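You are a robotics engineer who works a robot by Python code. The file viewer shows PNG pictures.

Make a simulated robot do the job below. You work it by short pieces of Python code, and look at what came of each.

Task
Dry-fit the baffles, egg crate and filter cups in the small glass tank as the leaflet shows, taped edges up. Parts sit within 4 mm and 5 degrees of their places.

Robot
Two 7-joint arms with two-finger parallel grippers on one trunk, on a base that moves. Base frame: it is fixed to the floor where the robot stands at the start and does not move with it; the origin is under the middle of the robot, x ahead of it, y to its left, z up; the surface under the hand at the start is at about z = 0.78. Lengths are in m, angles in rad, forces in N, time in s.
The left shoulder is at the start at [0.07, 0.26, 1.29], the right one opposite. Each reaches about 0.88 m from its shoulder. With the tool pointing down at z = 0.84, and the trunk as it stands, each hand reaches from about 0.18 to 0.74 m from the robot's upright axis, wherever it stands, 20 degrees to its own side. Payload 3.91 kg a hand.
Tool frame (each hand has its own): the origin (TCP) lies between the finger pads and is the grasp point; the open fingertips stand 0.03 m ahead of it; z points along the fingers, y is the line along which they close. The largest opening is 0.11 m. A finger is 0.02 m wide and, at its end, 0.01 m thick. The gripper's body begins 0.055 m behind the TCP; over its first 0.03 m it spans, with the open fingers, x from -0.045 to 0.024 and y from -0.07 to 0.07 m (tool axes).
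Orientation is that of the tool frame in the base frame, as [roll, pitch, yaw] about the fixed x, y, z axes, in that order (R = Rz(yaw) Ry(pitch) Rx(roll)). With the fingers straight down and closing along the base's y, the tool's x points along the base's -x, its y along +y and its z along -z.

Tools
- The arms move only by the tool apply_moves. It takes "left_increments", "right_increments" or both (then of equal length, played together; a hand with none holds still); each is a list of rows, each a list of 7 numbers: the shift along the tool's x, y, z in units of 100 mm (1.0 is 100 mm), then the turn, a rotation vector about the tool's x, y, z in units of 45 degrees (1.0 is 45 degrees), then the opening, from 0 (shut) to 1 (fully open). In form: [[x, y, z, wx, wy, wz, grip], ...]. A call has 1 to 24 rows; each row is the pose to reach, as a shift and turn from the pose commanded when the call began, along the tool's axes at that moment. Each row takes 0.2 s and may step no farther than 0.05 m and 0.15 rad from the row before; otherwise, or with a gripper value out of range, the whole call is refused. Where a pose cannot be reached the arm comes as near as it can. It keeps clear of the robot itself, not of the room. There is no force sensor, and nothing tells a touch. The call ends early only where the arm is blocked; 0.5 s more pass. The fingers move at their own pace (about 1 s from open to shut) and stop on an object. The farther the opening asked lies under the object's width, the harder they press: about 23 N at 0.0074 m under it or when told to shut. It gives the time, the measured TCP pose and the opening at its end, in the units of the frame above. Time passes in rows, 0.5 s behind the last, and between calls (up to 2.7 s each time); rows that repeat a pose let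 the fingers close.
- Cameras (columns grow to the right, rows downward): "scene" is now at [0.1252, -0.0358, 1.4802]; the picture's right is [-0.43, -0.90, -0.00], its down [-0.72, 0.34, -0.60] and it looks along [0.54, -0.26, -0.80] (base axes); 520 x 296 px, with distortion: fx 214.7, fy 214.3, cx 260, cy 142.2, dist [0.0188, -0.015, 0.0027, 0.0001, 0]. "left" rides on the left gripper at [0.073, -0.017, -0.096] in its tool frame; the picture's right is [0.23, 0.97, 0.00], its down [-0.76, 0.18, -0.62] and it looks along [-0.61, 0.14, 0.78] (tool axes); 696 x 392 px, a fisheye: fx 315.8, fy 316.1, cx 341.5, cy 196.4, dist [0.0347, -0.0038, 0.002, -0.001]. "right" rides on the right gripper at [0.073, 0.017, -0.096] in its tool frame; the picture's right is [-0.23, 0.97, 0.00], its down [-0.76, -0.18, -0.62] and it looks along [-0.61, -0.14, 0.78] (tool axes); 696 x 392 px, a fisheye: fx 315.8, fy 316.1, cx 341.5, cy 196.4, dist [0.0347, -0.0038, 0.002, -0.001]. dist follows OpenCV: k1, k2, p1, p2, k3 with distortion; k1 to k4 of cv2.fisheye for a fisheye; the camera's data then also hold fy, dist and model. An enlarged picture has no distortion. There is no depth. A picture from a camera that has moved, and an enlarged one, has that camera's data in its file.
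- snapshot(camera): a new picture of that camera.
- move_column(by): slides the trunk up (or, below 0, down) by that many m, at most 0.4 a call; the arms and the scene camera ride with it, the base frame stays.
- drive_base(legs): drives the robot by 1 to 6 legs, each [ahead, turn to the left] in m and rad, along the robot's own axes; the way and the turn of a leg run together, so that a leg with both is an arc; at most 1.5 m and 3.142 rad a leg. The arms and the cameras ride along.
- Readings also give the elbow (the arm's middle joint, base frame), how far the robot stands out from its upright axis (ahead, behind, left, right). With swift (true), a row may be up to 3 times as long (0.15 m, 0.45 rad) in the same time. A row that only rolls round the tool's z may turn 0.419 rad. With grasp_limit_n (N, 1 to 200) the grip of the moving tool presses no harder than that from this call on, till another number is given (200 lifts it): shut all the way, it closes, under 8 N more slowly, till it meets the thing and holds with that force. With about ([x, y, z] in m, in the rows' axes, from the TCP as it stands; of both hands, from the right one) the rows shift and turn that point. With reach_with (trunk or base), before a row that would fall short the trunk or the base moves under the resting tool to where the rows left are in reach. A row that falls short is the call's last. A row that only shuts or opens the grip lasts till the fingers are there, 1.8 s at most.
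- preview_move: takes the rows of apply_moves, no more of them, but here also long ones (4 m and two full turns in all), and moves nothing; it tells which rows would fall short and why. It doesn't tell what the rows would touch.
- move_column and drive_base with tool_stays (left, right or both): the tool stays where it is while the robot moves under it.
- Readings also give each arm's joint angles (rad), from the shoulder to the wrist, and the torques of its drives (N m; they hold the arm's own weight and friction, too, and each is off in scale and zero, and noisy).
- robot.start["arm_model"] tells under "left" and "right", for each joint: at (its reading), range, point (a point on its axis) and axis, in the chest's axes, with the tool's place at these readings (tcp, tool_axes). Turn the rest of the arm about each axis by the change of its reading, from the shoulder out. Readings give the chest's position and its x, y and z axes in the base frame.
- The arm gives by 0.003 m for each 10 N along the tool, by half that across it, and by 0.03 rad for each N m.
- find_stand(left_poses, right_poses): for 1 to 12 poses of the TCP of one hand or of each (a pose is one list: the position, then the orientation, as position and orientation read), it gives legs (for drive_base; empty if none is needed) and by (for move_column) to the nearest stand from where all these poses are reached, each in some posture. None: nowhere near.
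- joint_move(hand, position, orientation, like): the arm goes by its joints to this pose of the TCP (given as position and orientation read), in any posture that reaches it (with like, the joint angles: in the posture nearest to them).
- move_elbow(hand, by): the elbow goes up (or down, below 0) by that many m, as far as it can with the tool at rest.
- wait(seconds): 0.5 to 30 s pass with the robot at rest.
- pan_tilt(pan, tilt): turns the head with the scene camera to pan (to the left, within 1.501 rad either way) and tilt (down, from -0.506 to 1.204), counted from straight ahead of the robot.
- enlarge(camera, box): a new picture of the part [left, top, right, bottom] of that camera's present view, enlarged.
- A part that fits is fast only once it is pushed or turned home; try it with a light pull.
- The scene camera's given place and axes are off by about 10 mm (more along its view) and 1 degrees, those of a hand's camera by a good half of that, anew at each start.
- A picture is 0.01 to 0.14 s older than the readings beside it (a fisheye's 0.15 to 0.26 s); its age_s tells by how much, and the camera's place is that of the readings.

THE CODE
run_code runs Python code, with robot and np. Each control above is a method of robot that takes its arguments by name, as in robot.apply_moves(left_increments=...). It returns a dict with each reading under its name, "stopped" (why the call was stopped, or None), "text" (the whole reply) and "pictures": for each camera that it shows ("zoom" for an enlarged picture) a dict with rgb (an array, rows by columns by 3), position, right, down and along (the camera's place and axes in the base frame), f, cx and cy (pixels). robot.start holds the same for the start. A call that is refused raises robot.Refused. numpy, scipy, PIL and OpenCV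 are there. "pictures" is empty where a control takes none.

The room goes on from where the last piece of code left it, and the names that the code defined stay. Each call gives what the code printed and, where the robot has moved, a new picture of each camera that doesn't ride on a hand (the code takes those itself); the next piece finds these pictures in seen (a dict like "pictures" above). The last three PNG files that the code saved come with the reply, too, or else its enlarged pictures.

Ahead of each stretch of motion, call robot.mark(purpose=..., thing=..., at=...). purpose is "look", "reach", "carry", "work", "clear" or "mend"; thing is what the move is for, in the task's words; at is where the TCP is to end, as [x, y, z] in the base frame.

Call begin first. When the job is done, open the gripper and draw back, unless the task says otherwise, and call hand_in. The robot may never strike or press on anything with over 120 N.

Request:
begin()

```text
The code runs in /workdir/runs/start0.
time_s: 0.0
left_position: [0.4572, -0.0247, 1.2095]
left_orientation: [3.14, 0.002, 3.141]
left_width: 0.1103
left_joint angles: [2.435, -0.129, -2.161, 1.71, -0.73, 0.754, -2.803]
left_joint torques: [19.18, 5.79, 5.06, -6.12, 0.03, -0.04, 0.13]
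left_elbow: [0.3242, 0.185, 1.561]
right_position: [0.3626, -0.5182, 1.1426]
right_orientation: [-3.141, -0.001, -3.141]
right_width: 0.1101
right_joint angles: [-0.202, 2.328, -0.166, 2.114, -0.824, 0.426, 2.299]
right_joint torques: [8.81, 18.17, 3.76, -3.86, 0.35, -0.02, 0.28]
right_elbow: [0.1525, -0.5406, 1.5362]
trunk travel left (down, up): [-0.8, 0.14]
robot x, y, heading: [-0.0014, 0.002, -0.0]
stands out: [0.508, 0.284, 0.324, 0.618]
chest position: [0.0012, -0.0001, 1.2905]
chest axes: [[1.0, 0.0, -0.0001], [0.0, 1.0, 0.0002], [0.0001, -0.0002, 1.0]]
head pan, tilt: [-0.442, 0.929]
at 0 s; pictures: scene
```

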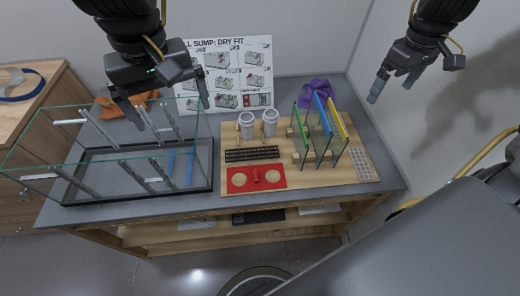

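```python
from PIL import Image
import cv2, json
print(robot.start.keys())
print({k:(v if k!='rgb' else v.shape) for k,v in robot.start['pictures']['scene'].items()})
print(robot.start['arm_model'])
r=robot.enlarge(camera='scene',box=[165,28,285,120])
print(r['text'])
print({k:(v if k!='rgb' else v.shape) for k,v in r['pictures']['zoom'].items()})
r=robot.enlarge(camera='scene',box=[210,75,390,200])
r=robot.enlarge(camera='scene',box=[0,70,225,215])
```

```text
dict_keys(['stopped', 'text', 'time_s', 'left_position', 'left_orientation', 'left_width', 'left_joint angles', 'left_joint torques', 'left_elbow', 'right_position', 'right_orientation', 'right_width', 'right_joint angles', 'right_joint torques', 'right_elbow', 'trunk travel left (down, up)', 'robot x, y, heading', 'stands out', 'chest position', 'chest axes', 'head pan, tilt', 'pictures', 'arm_model'])
{'position': array([ 0.1252, -0.0358,  1.4802]), 'right': array([-4.274e-01, -9.041e-01, -2.000e-04]), 'down': array([-0.7241,  0.3424, -0.5987]), 'along': array([ 0.5413, -0.2557, -0.801 ]), 'f': 214.7, 'cx': 260.0, 'cy': 142.2, 'fy': 214.3, 'dist': array([ 0.0188, -0.015 ,  0.0027,  0.0001,  0.    ]), 'model': 'radial', 'age_s': 0.024, 'rgb': (296, 520, 3)}
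{'left': {'at': [2.43439, -0.12881, -2.16002, 1.71077, -0.73007, 0.75468, -2.80265], 'range': [[-1.15192, 2.96706], [-0.40143, 2.56563], [-2.56563, 2.56563], [0.03491, 2.51327], [-1.46608, 1.46608], [-2.00713, 2.00713], [-3.00197, 3.00197]], 'point': [[0.0698, 0.1881, 0.0], [0.0698, 0.2605, 0.0], [0.143, 0.2459, 0.0856], [0.3245, 0.1864, 0.2716], [0.4062, -0.0065, 0.1669], [0.4562, -0.0241, 0.1104], [0.4562, -0.0241, 0.0554]], 'axis': [[0.0, -1.0, 0.0002], [-0.7603, 0.0002, 0.6496], [-0.6442, 0.1282, -0.754], [0.6784, 0.551, -0.4859], [-0.6872, 0.242, -0.685], [0.3322, 0.9432, -0.0001], [0.0, 0.0001, 1.0]], 'slides': [False, False, False, False, False, False, False], 'tcp': [0.4563, -0.0241, -0.0796], 'tool_axes': [[-1.0, -0.0002, 0.0], [-0.0002, 1.0, -0.0001], [0.0, -0.0001, -1.0]]}, 'right': {'at': [-0.20281, 2.32844, -0.16528, 2.11359, -0.82467, 0.42586, 2.29808], 'range': [[-1.15192, 2.96706], [-0.40143, 2.56563], [-2.56563, 2.56563], [0.03491, 2.51327], [-1.46608, 1.46608], [-2.00713, 2.00713], [-3.00197, 3.00197]], 'point': [[0.0698, -0.1875, 0.0001], [0.0698, -0.2598, 0.0001], [0.0855, -0.3423, 0.0766], [0.1514, -0.5382, 0.2451], [0.3408, -0.4947, 0.1145], [0.3621, -0.5186, 0.0439], [0.3621, -0.5186, -0.0111]], 'axis': [[0.0, -1.0, 0.0002], [-0.9795, 0.0001, 0.2013], [0.1383, -0.7263, 0.6733], [0.3054, 0.678, 0.6687], [0.6051, -0.6803, 0.4135], [0.7472, 0.6646, 0.0001], [0.0004, -0.0003, -1.0]], 'slides': [False, False, False, False, False, False, False], 'tcp': [0.3622, -0.5187, -0.1461], 'tool_axes': [[-1.0, 0.0003, -0.0004], [0.0003, 1.0, -0.0003], [0.0004, -0.0003, -1.0]]}}
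3.20 times; it has an f, cx and cy of its own
{'position': array([ 0.1252, -0.0358,  1.4802]), 'right': array([-4.274e-01, -9.041e-01, -2.000e-04]), 'down': array([-0.7241,  0.3424, -0.5987]), 'along': array([ 0.5413, -0.2557, -0.801 ]), 'f': 688.0, 'cx': 371.8, 'cy': 366.5, 'age_s': 0.024, 'rgb': (295, 520, 3)}
at 0 s; pictures: 002_zoom.png, 003_zoom.png, 004_zoom.png
```

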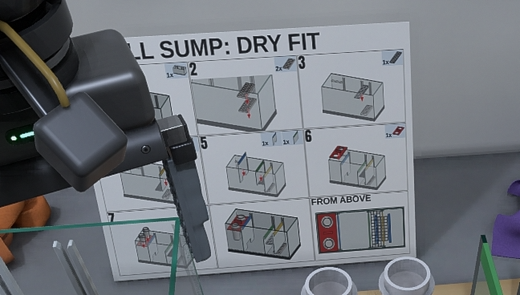

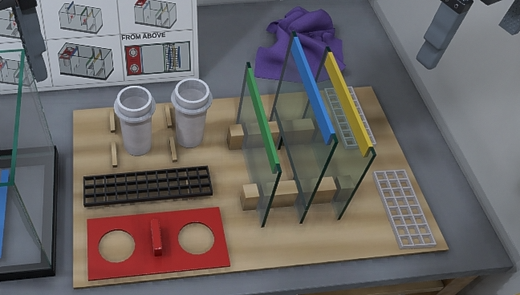

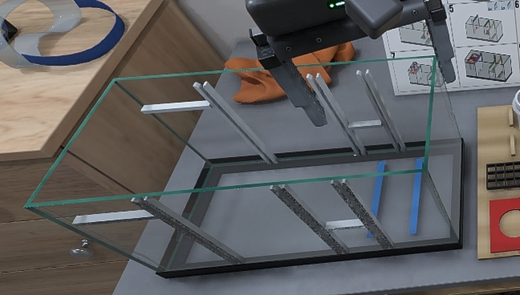

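```python
def show(p,name,scale=1):
    im=Image.fromarray(p['rgb'])
    if scale!=1: im=im.resize((int(im.width*scale),int(im.height*scale)),Image.LANCZOS)
    im.save(name)
def meta(p): return {k:(np.round(v,4).tolist() if isinstance(v,np.ndarray) else v) for k,v in p.items() if k!='rgb'}
L0=robot.snapshot(camera='left')['pictures']['left']; R0=robot.snapshot(camera='right')['pictures']['right']
S0=robot.snapshot(camera='scene')['pictures']['scene']
show(L0,'L0.png',2);show(R0,'R0.png',2);show(S0,'S0.png',3)
print(meta(L0),meta(R0))
```

```text
{'position': [0.384, -0.0423, 1.3065], 'right': [-0.2266, 0.974, 0.0019], 'down': [0.7625, 0.1761, 0.6225], 'along': [0.606, 0.1425, -0.7826], 'f': 315.8, 'cx': 341.5, 'cy': 196.4, 'fy': 316.1, 'dist': [0.0347, -0.0038, 0.002, -0.001], 'model': 'fisheye', 'age_s': 0.199} {'position': [0.2904, -0.5019, 1.2396], 'right': [0.227, 0.9739, 0.0001], 'down': [0.7611, -0.1774, 0.6239], 'along': [0.6076, -0.1415, -0.7815], 'f': 315.8, 'cx': 341.5, 'cy': 196.4, 'fy': 316.1, 'dist': [0.0347, -0.0038, 0.002, -0.001], 'model': 'fisheye', 'age_s': 0.155}
at 0 s; pictures: L0.png, R0.png, S0.png
```

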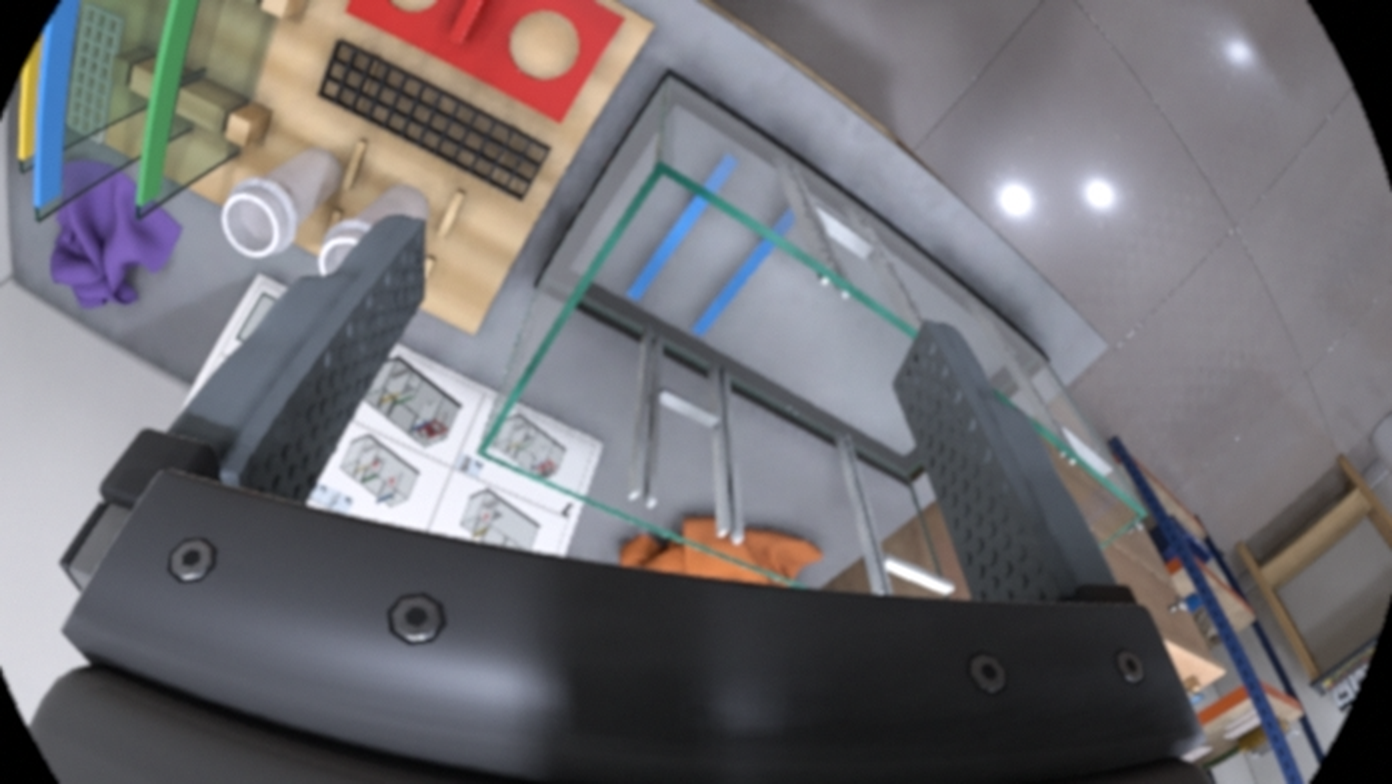

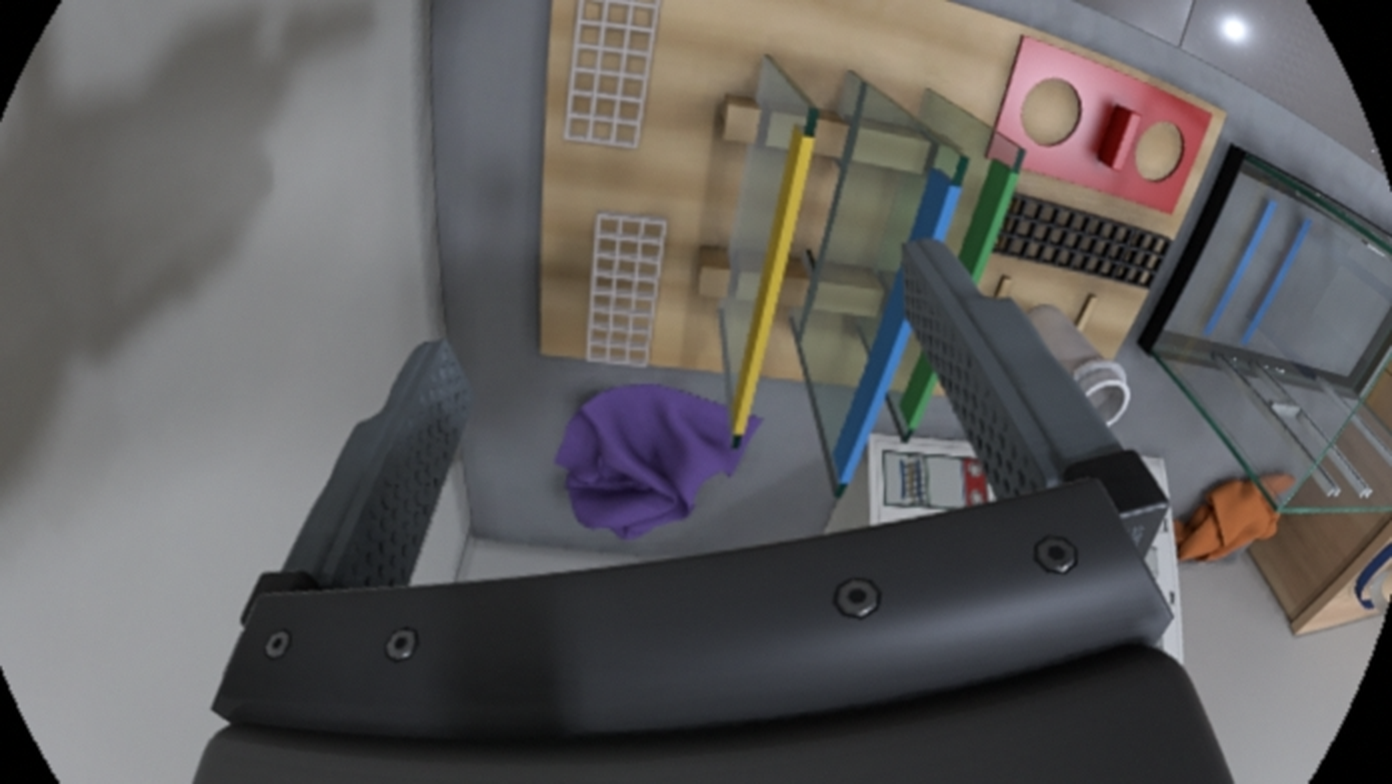

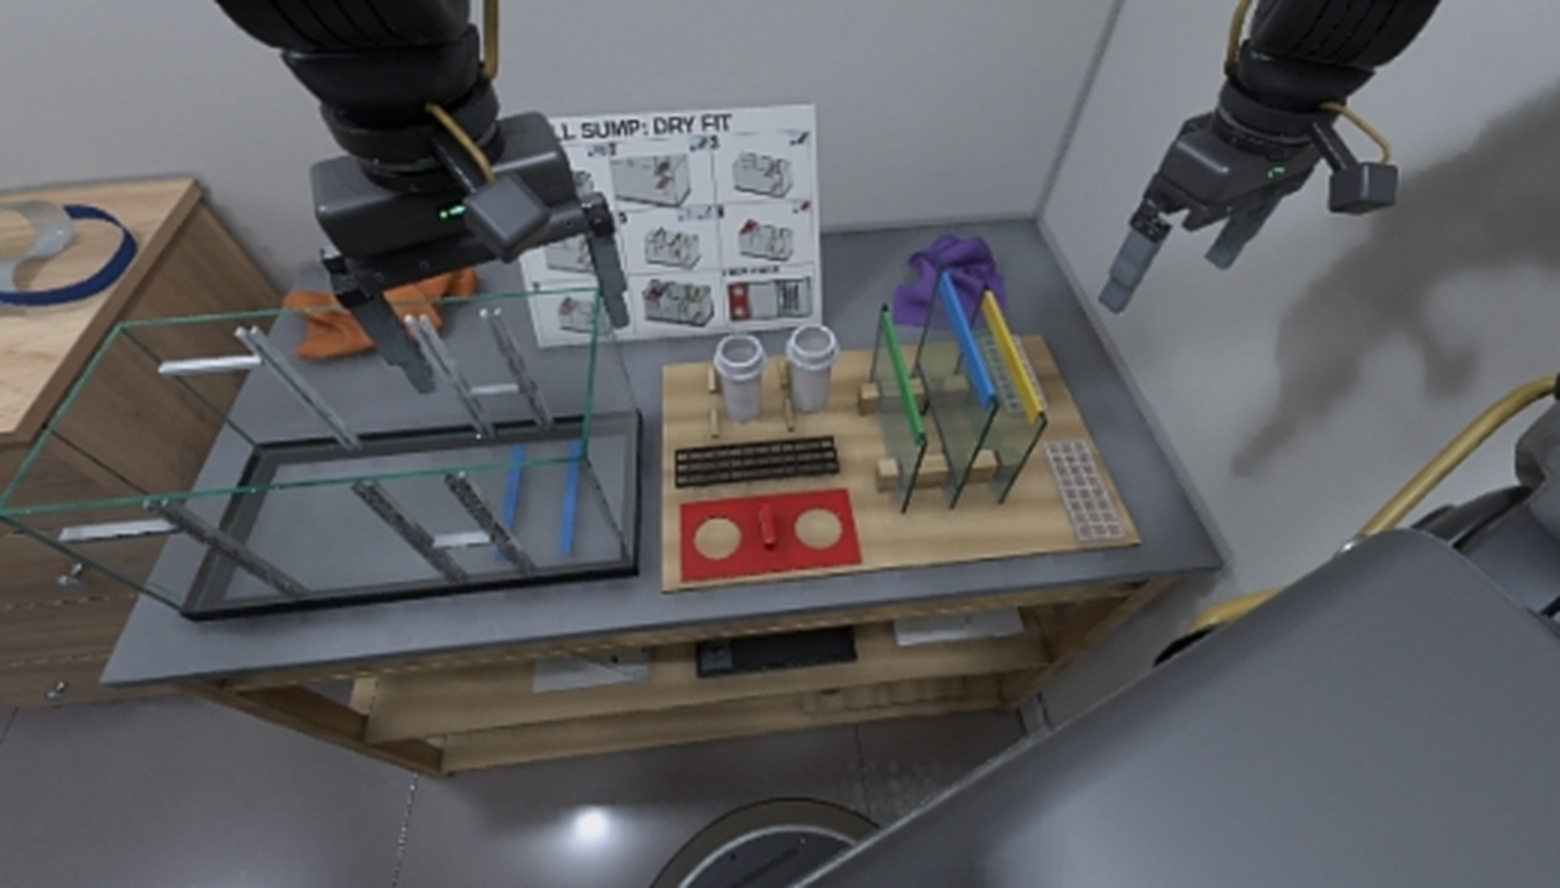

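```python
def zoom(cam,box,name=None,scale=2):
    p=robot.enlarge(camera=cam,box=list(box))['pictures']['zoom']
    if name: show(p,name,scale)
    return p
z=zoom('scene',[195,40,278,87],'a.png',3)
z=zoom('scene',[195,66,278,113],'b.png',3)
z=zoom('scene',[165,40,248,116],'c.png',3)
print(meta(z),z['rgb'].shape)
```

```text
{'position': [0.1252, -0.0358, 1.4802], 'right': [-0.4274, -0.9041, -0.0002], 'down': [-0.7241, 0.3424, -0.5987], 'along': [0.5413, -0.2557, -0.801], 'f': 833.1, 'cx': 467.2, 'cy': 397.2, 'age_s': 0.024} (295, 520, 3)
at 0 s; pictures: a.png, b.png, c.png
```

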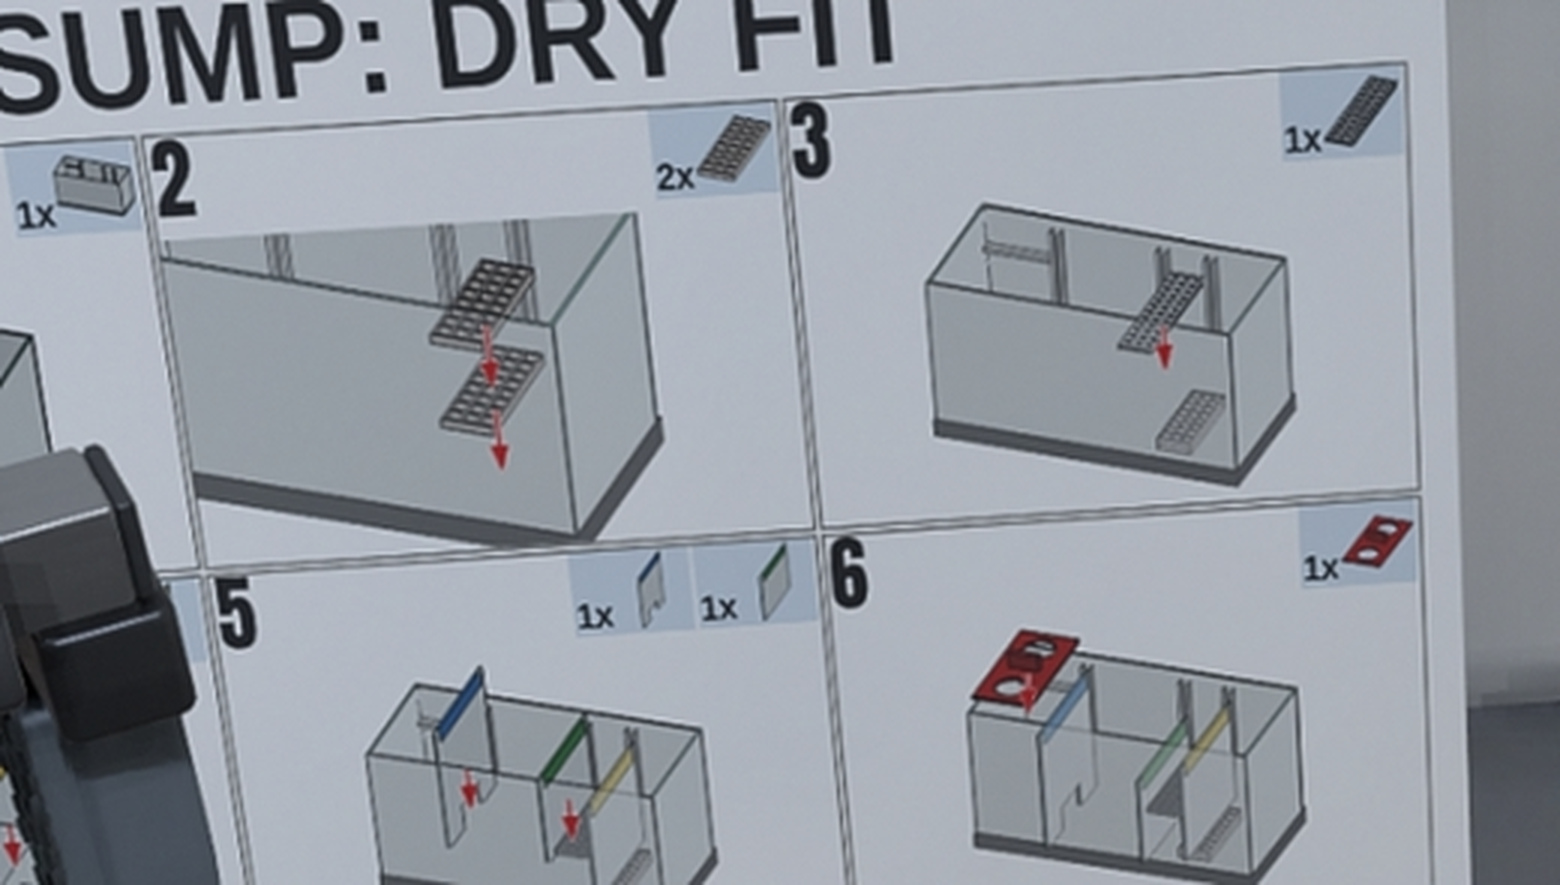

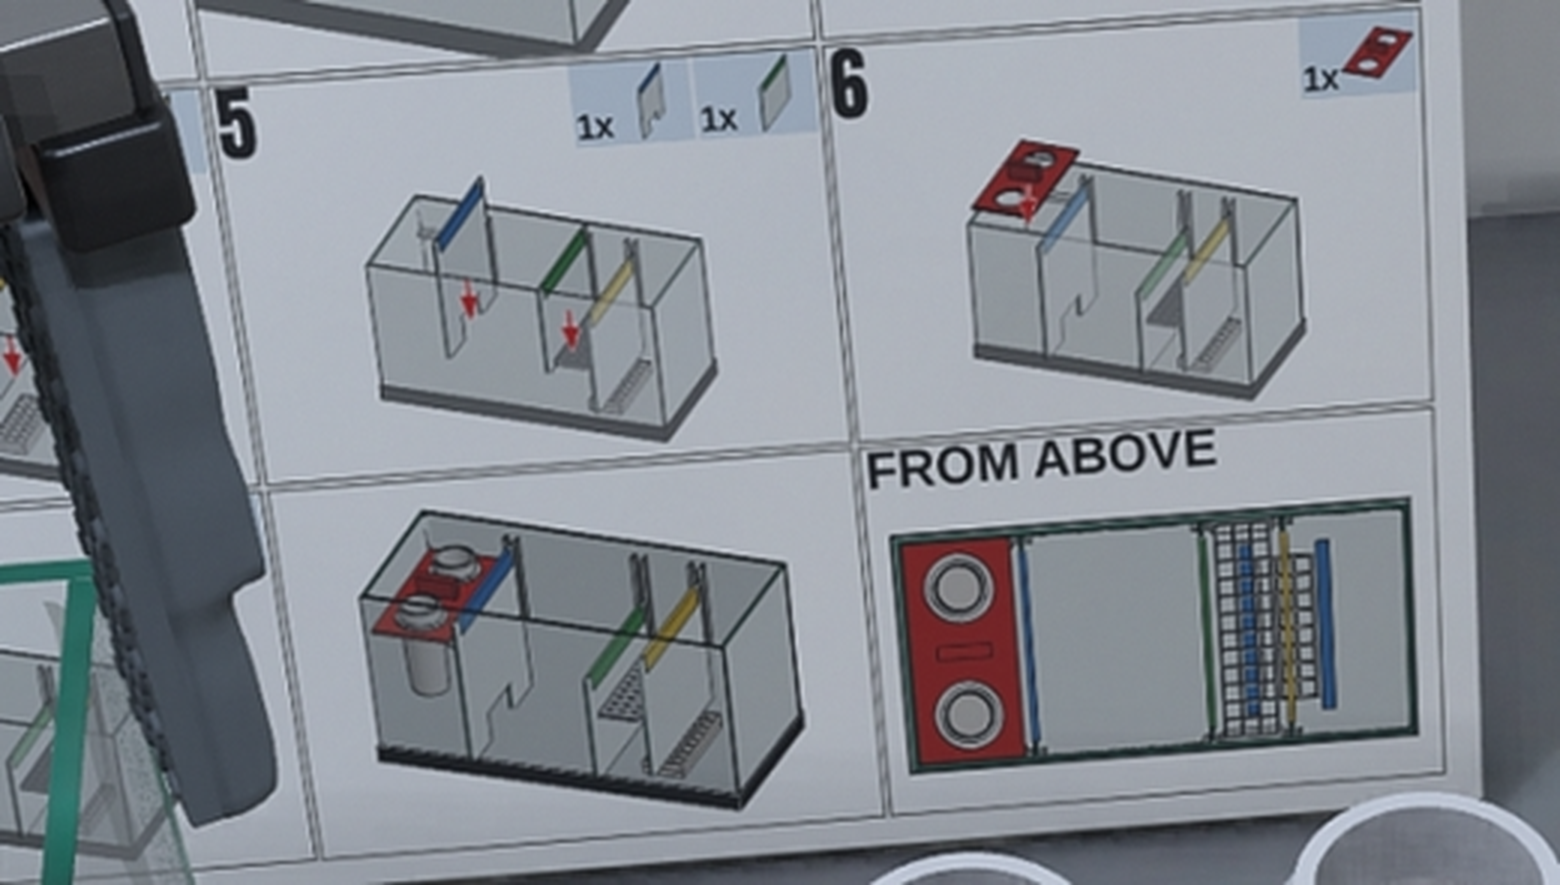

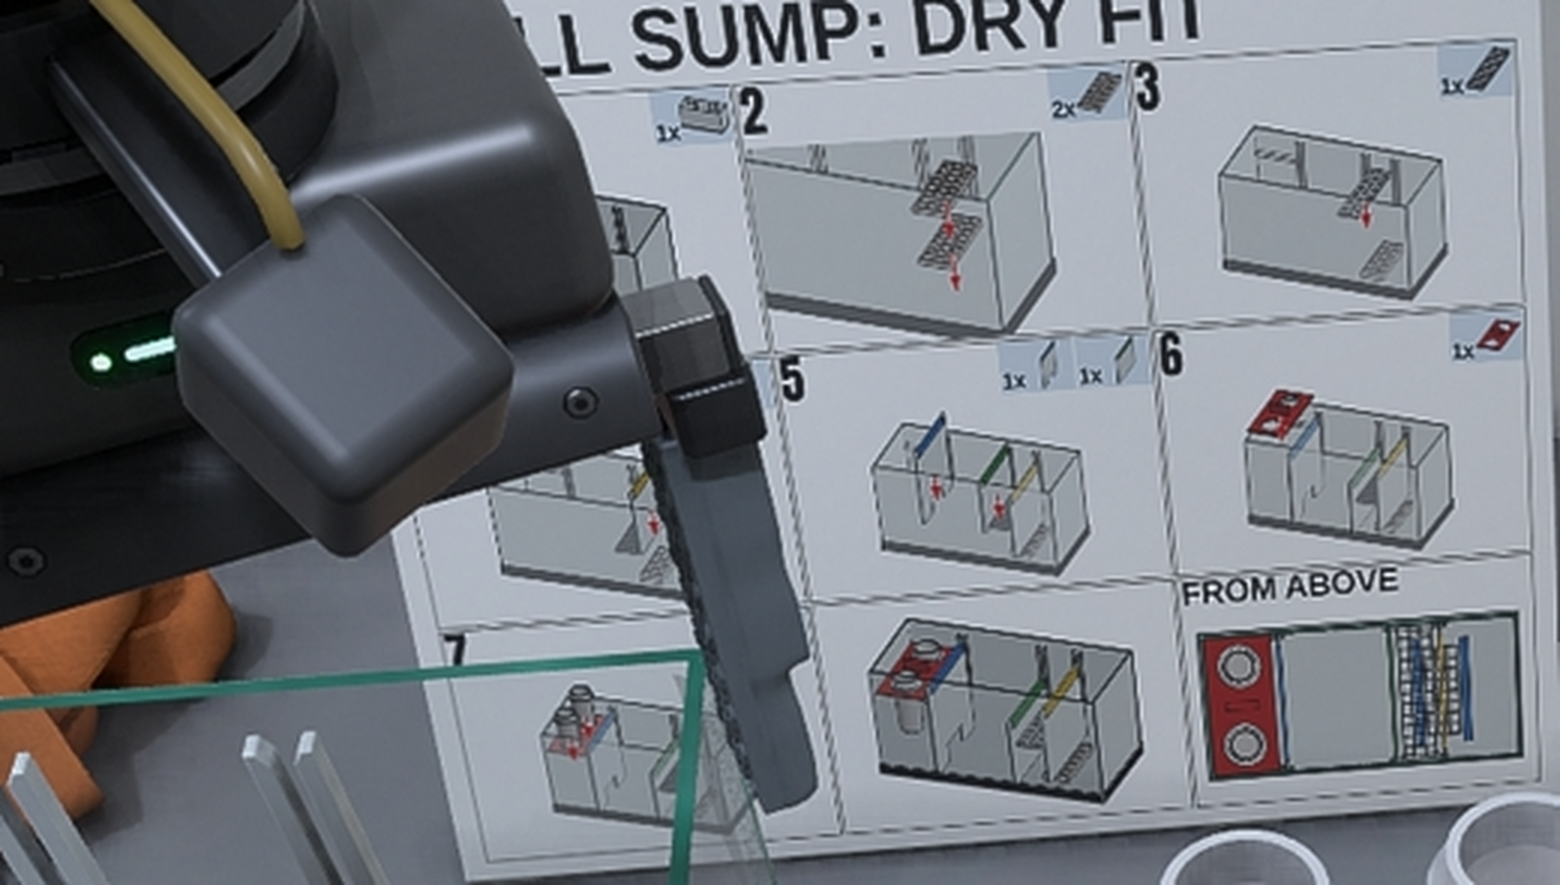

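```python
z=zoom('scene',[236,86,276,110],'a.png',3)
z=zoom('scene',[205,86,245,112],'b.png',3)
z=zoom('left',[230,190,320,285],'c.png',2)
print(meta(z),z['rgb'].shape)
```

```text
{'position': [0.384, -0.0423, 1.3065], 'right': [-0.2266, 0.974, 0.0019], 'down': [0.7625, 0.1761, 0.6225], 'along': [0.606, 0.1425, -0.7826], 'f': 2178.8, 'cx': 832.2, 'cy': 45.6, 'age_s': 0.199} (696, 696, 3)
at 0 s; pictures: a.png, b.png, c.png
```

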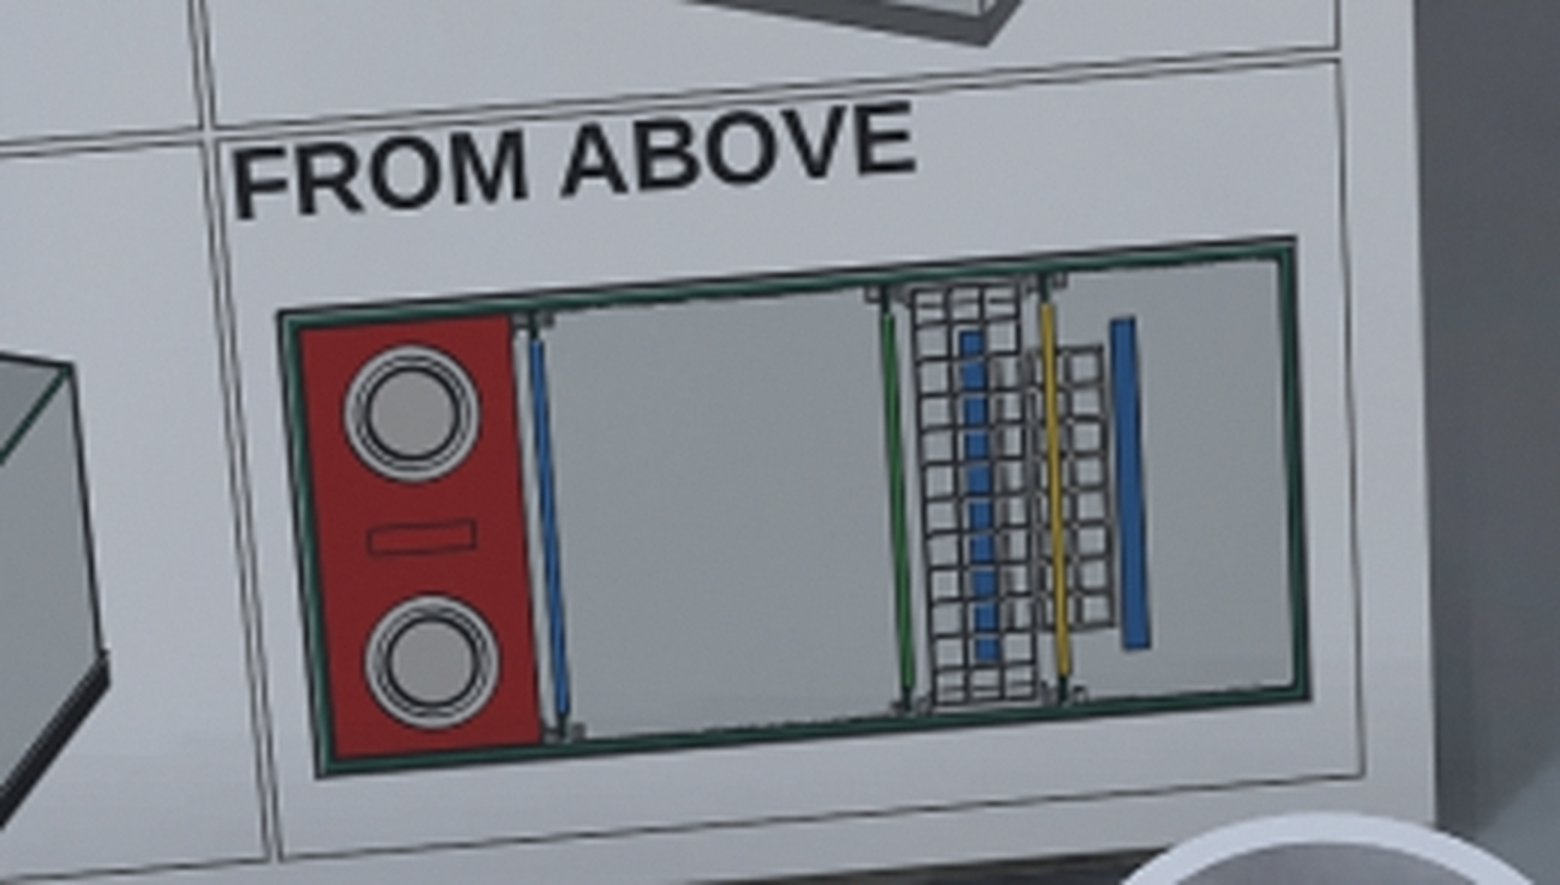

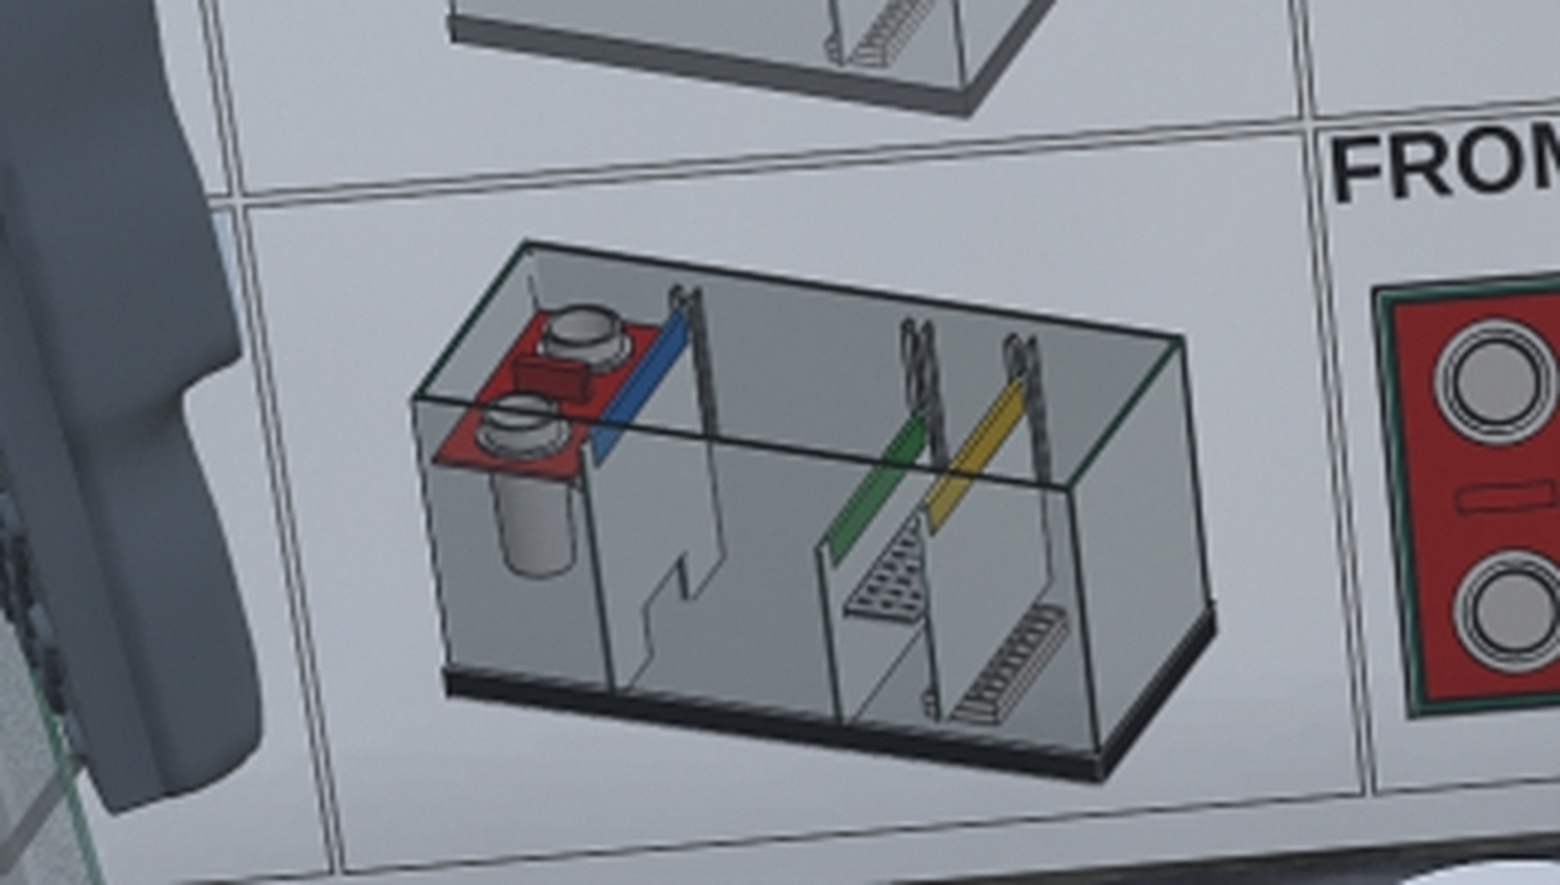

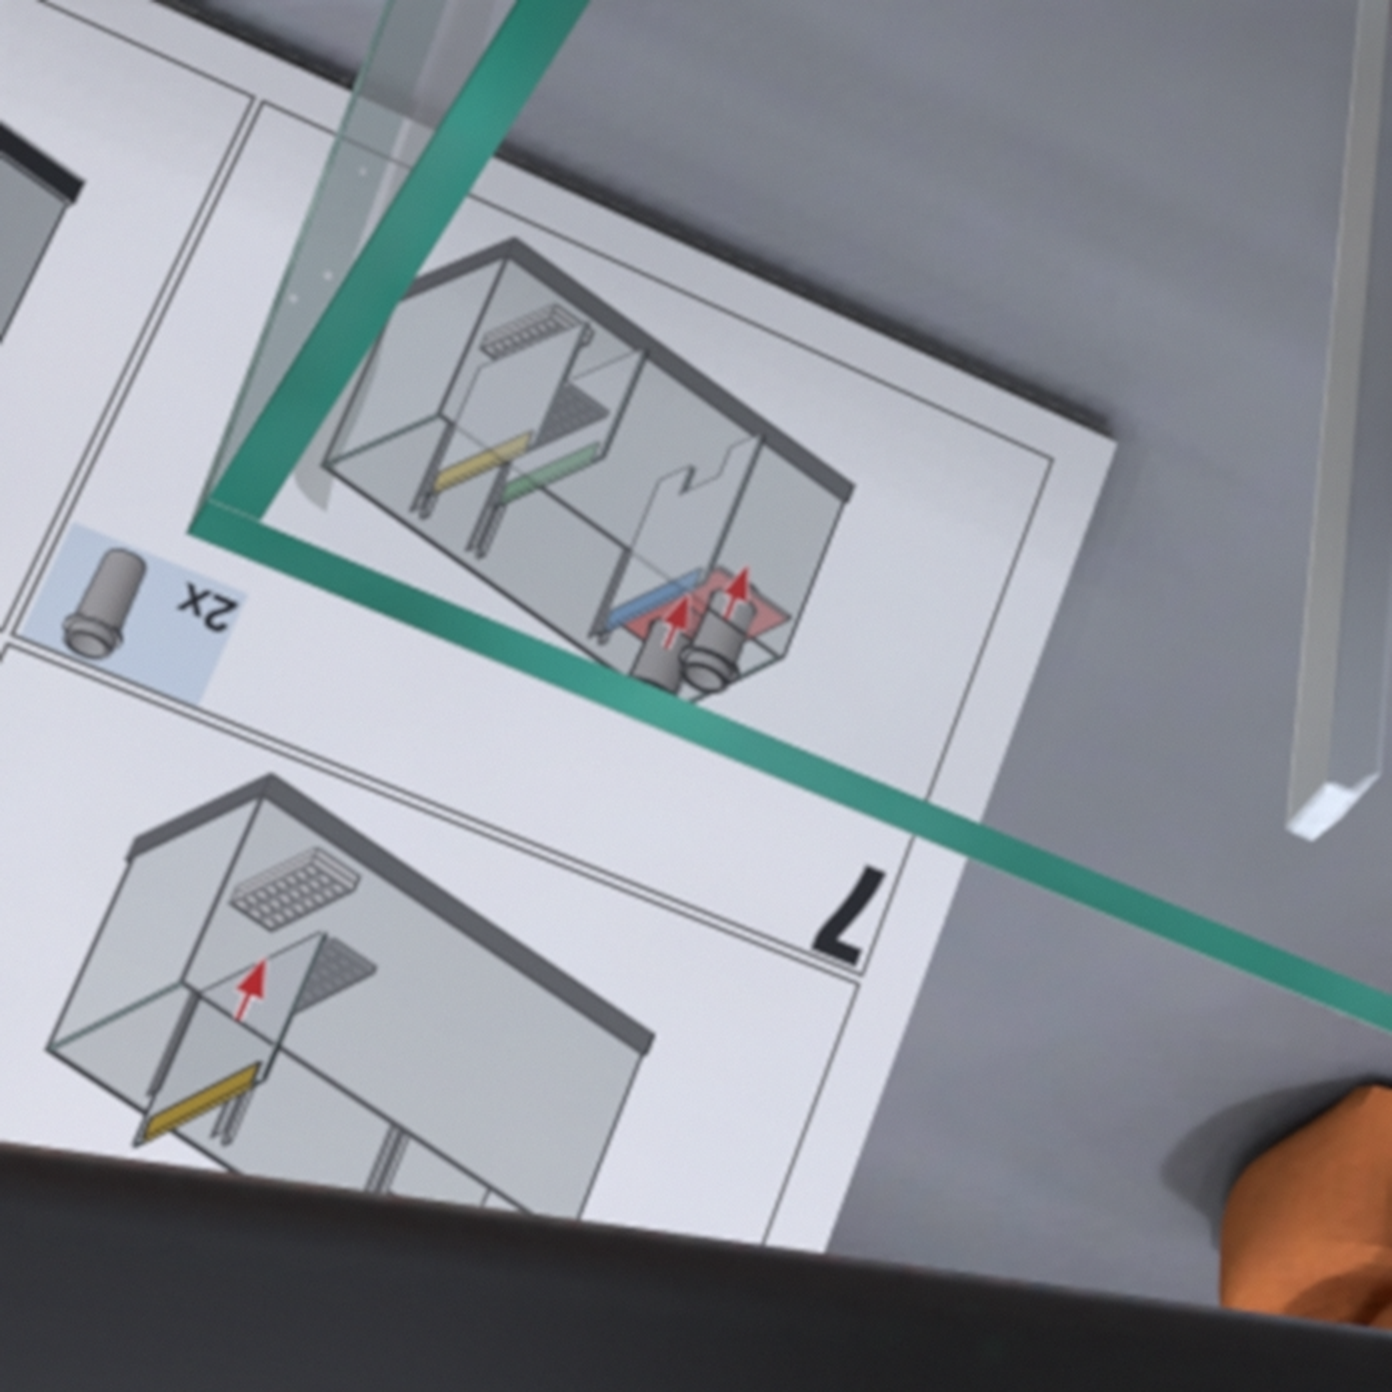

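```python
import time, os
print(os.getcwd())
from scipy.spatial.transform import Rotation as Rot
def ray(p,u,v):
    if 'model' in p and p['model']=='fisheye':
        K=np.array([[p['f'],0,p['cx']],[0,p['fy'],p['cy']],[0,0,1]])
        x,y=cv2.fisheye.undistortPoints(np.array([[[u,v]]],float),K,np.array(p['dist'],float))[0,0]
    elif 'model' in p:
        K=np.array([[p['f'],0,p['cx']],[0,p['fy'],p['cy']],[0,0,1]])
        x,y=cv2.undistortPoints(np.array([[[u,v]]],float),K,np.array(p['dist'],float))[0,0]
    else:
        x,y=(u-p['cx'])/p['f'],(v-p['cy'])/p['f']
    d=x*p['right']+y*p['down']+p['along']
    return p['position'],d/np.linalg.norm(d)
def onz(p,u,v,z):
    o,d=ray(p,u,v); return o+d*(z-o[2])/d[2]
S=S0
for n,(u,v) in dict(tank_fl=(190,620),tank_fr=(638,575),tank_br=(640,412),board_fl=(663,590),board_fr=(1140,543),board_br=(1043,337),board_bl=(663,366),tab_fl=(102,683),tab_fr=(1225,565),tab_br=(1037,219),leaf_l=(540,346),leaf_r=(820,330)).items():
    print(n,np.round(onz(S,u/3,v/3,0.78),3))
z=zoom('scene',[280,80,385,185],'a.png',2); print(meta(z),z['rgb'].shape)
z=zoom('scene',[215,100,300,200],'b.png',2); print(meta(z),z['rgb'].shape)
z=zoom('scene',[110,90,220,200],'c.png',2); print(meta(z),z['rgb'].shape)
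```

```text
/workdir/runs/start0
tank_fl [0.637 0.443 0.78 ]
tank_fr [ 0.475 -0.02   0.78 ]
tank_br [ 0.704 -0.096  0.78 ]
board_fl [ 0.445 -0.04   0.78 ]
board_fr [ 0.259 -0.573  0.78 ]
board_br [ 0.582 -0.691  0.78 ]
board_bl [ 0.772 -0.152  0.78 ]
tab_fl [0.601 0.524 0.78 ]
tab_fr [ 0.196 -0.642  0.78 ]
tab_br [ 0.822 -0.872  0.78 ]
leaf_l [0.889 0.    0.78 ]
leaf_r [ 0.739 -0.394  0.78 ]
{'position': [0.1252, -0.0358, 1.4802], 'right': [-0.4274, -0.9041, -0.0002], 'down': [-0.7241, 0.3424, -0.5987], 'along': [0.5413, -0.2557, -0.801], 'f': 603.2, 'cx': 57.0, 'cy': 175.2, 'age_s': 0.024} (295, 520, 3)
{'position': [0.1252, -0.0358, 1.4802], 'right': [-0.4274, -0.9041, -0.0002], 'down': [-0.7241, 0.3424, -0.5987], 'along': [0.5413, -0.2557, -0.801], 'f': 634.0, 'cx': 267.2, 'cy': 124.8, 'age_s': 0.024} (295, 520, 3)
{'position': [0.1252, -0.0358, 1.4802], 'right': [-0.4274, -0.9041, -0.0002], 'down': [-0.7241, 0.3424, -0.5987], 'along': [0.5413, -0.2557, -0.801], 'f': 576.1, 'cx': 513.6, 'cy': 140.5, 'age_s': 0.024} (295, 520, 3)
at 0 s; pictures: a.png, b.png, c.png
```

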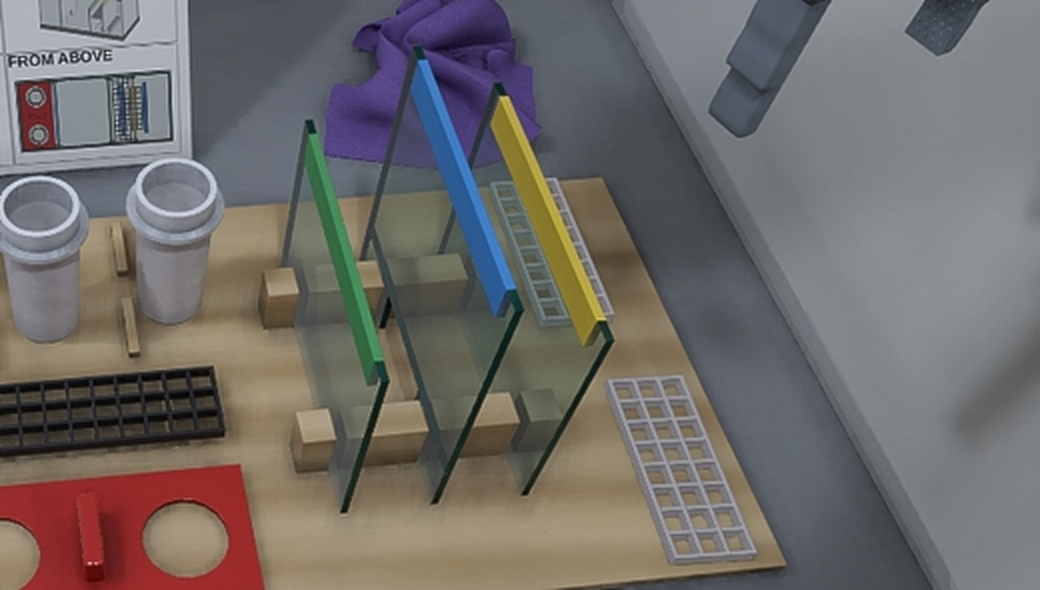

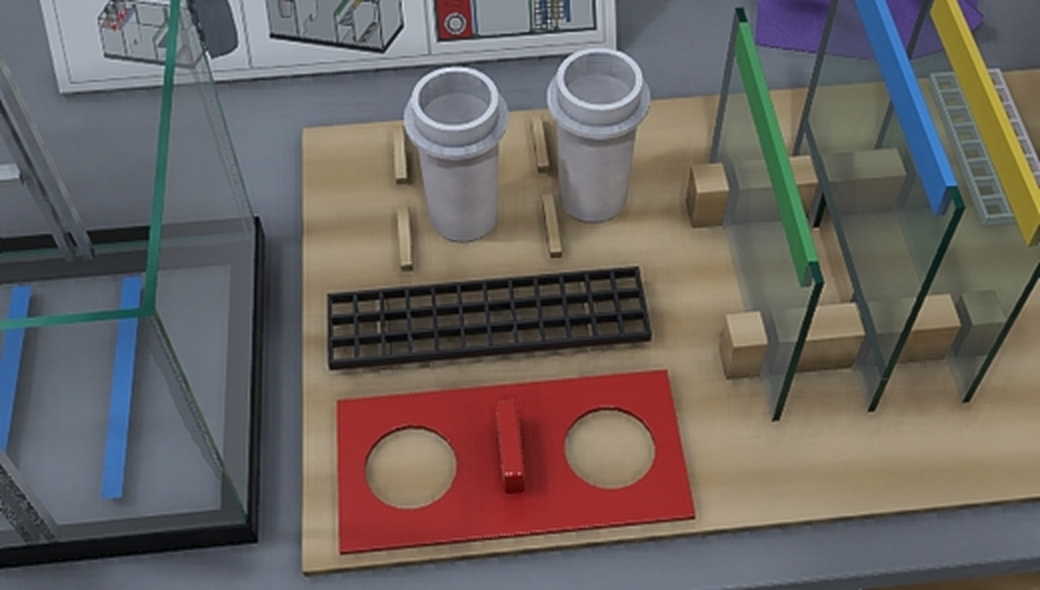

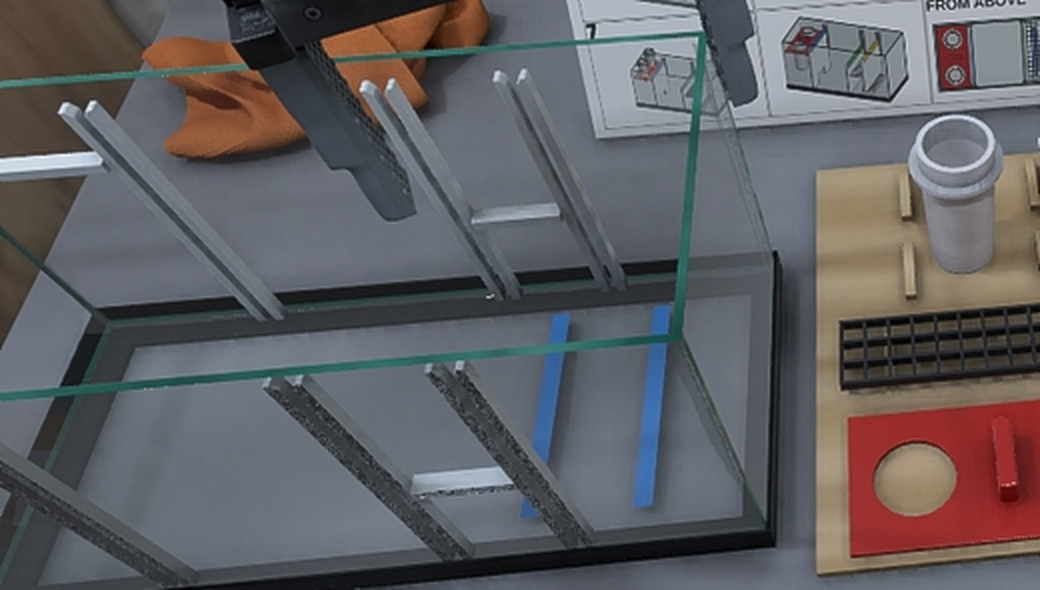

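```python
import pickle
from PIL import ImageDraw
VIEWS={}
STATE=dict(robot.start)
def Tmat(pos,rpy):
    T=np.eye(4);T[:3,:3]=Rot.from_euler('xyz',rpy).as_matrix();T[:3,3]=pos;return T
def camT(p):
    R=np.array([p['right'],p['down'],p['along']],float).T
    U,_,Vt=np.linalg.svd(R);T=np.eye(4);T[:3,:3]=U@Vt;T[:3,3]=p['position'];return T
def capture(name,cam,region=None,step=None):
    full=robot.snapshot(camera=cam)
    p=full['pictures'][cam]
    H,W=p['rgb'].shape[:2]
    if region is None: region=(0,0,W,H)
    sx,sy=(84,47) if cam=='scene' else (110,110)
    if step: sx,sy=step
    l,t,r,b=region
    nx=max(1,int(np.ceil((r-l-sx)/(sx*0.9)))+1); ny=max(1,int(np.ceil((b-t-sy)/(sy*0.9)))+1)
    tiles=[]
    for y in (np.linspace(t,b-sy,ny) if ny>1 else [min(t,H-sy)]):
        for x in (np.linspace(l,r-sx,nx) if nx>1 else [min(l,W-sx)]):
            try:
                z=robot.enlarge(camera=cam,box=[int(x),int(y),int(x)+sx,int(y)+sy])['pictures']['zoom']
                tiles.append(dict(rgb=z['rgb'],f=z['f'],cx=z['cx'],cy=z['cy'],T=camT(z)))
            except robot.Refused as e:
                pass
    v=dict(name=name,cam=cam,full=p,T=camT(p),tiles=tiles,state={k:v for k,v in STATE.items() if k not in('pictures','text','arm_model')})
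    VIEWS[name]=v
    return v
t0=time.time()
v=capture('s0','scene',(0,28,420,240)); print(len(v['tiles']),time.time()-t0)
print(robot.snapshot(camera='scene').keys())
print([ (t['f'],t['rgb'].shape) for t in v['tiles'][:8]])
```

```text
30 18.946470975875854
dict_keys(['stopped', 'text', 'taken', 'pictures'])
[(1245.0, (295, 520, 3)), (1323.1, (295, 520, 3)), (1333.9, (295, 520, 3)), (1329.9, (295, 520, 3)), (1333.9, (295, 520, 3)), (1332.5, (295, 520, 3)), (1270.4, (295, 520, 3)), (1331.1, (295, 520, 3))]
at 0 s; pictures: 045_zoom.png, 046_zoom.png, 047_zoom.png
```

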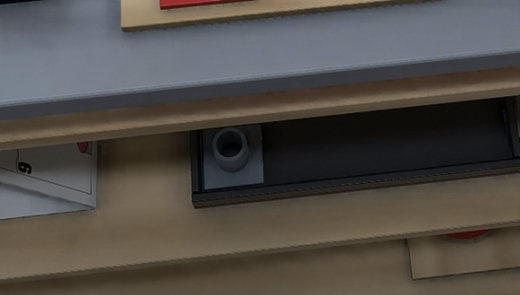

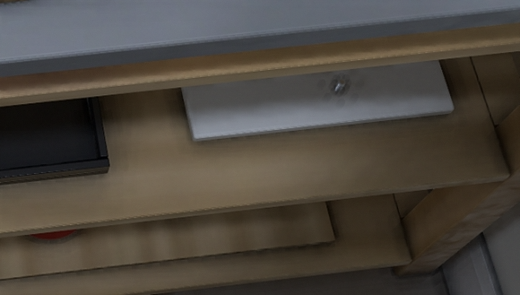

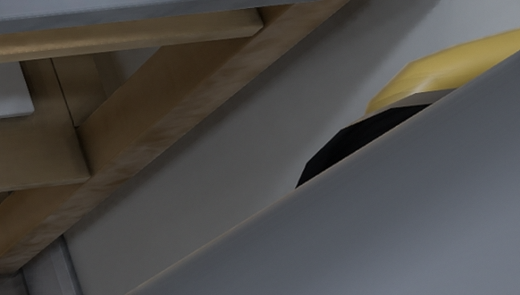

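```python
t0=time.time()
v=capture('l0','left',(0,0,620,310)); print(len(v['tiles']),time.time()-t0)
print([ (t['f'],t['cx'],t['cy'],t['rgb'].shape,np.abs(t['T']-v['T']).max().round(4)) for t in v['tiles']])
v=capture('r0','right',(140,0,696,310)); print(len(v['tiles']),time.time()-t0)
Image.fromarray(np.zeros((8,8,3),np.uint8)).save('a.png')
```

```text
28 48.01590156555176
[(385.0, 825.6, 825.6, (696, 696, 3), np.float64(0.0)), (986.6, 1197.5, 954.0, (696, 696, 3), np.float64(0.0)), (1378.6, 961.4, 1085.8, (696, 696, 3), np.float64(0.0)), (1570.4, 532.0, 1135.8, (696, 696, 3), np.float64(0.0)), (1528.8, 41.2, 1123.5, (696, 696, 3), np.float64(0.0)), (1316.9, -363.1, 1072.4, (696, 696, 3), np.float64(0.0)), (866.9, -519.5, 908.9, (696, 696, 3), np.float64(0.0)), (680.6, 1294.6, 621.0, (696, 696, 3), np.float64(0.0)), (1160.0, 1272.2, 711.2, (696, 696, 3), np.float64(0.0)), (1596.2, 1010.4, 783.9, (696, 696, 3), np.float64(0.0)), (1828.5, 546.4, 814.3, (696, 696, 3), np.float64(0.0)), (1796.8, 13.9, 812.3, (696, 696, 3), np.float64(0.0)), (1493.6, -403.9, 767.6, (696, 696, 3), np.float64(0.0)), (1035.8, -605.9, 688.9, (696, 696, 3), np.float64(0.0)), (786.8, 1386.9, 383.0, (696, 696, 3), np.float64(0.0)), (1286.4, 1334.4, 392.4, (696, 696, 3), np.float64(0.0)), (1708.2, 1032.4, 399.4, (696, 696, 3), np.float64(0.0)), (1935.2, 549.3, 401.9, (696, 696, 3), np.float64(0.0)), (1904.4, 9.2, 401.9, (696, 696, 3), np.float64(0.0)), (1612.7, -436.0, 398.0, (696, 696, 3), np.float64(0.0)), (1159.1, -677.0, 390.1, (696, 696, 3), np.float64(0.0)), (712.3, 1321.5, 123.3, (696, 696, 3), np.float64(0.0)), (1197.4, 1289.7, 55.3, (696, 696, 3), np.float64(0.0)), (1631.2, 1017.3, 1.7, (696, 696, 3), np.float64(0.0)), (1874.6, 548.5, -21.9, (696, 696, 3), np.float64(0.0)), (1845.8, 9.7,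 -20.7, (696, 696, 3), np.float64(0.0)), (1528.8, -412.7, 13.9, (696, 696, 3), np.float64(0.0)), (1072.9, -626.6, 71.5, (696, 696, 3), np.float64(0.0))]
24 90.27158641815186
at 0 s; pictures: a.png
```

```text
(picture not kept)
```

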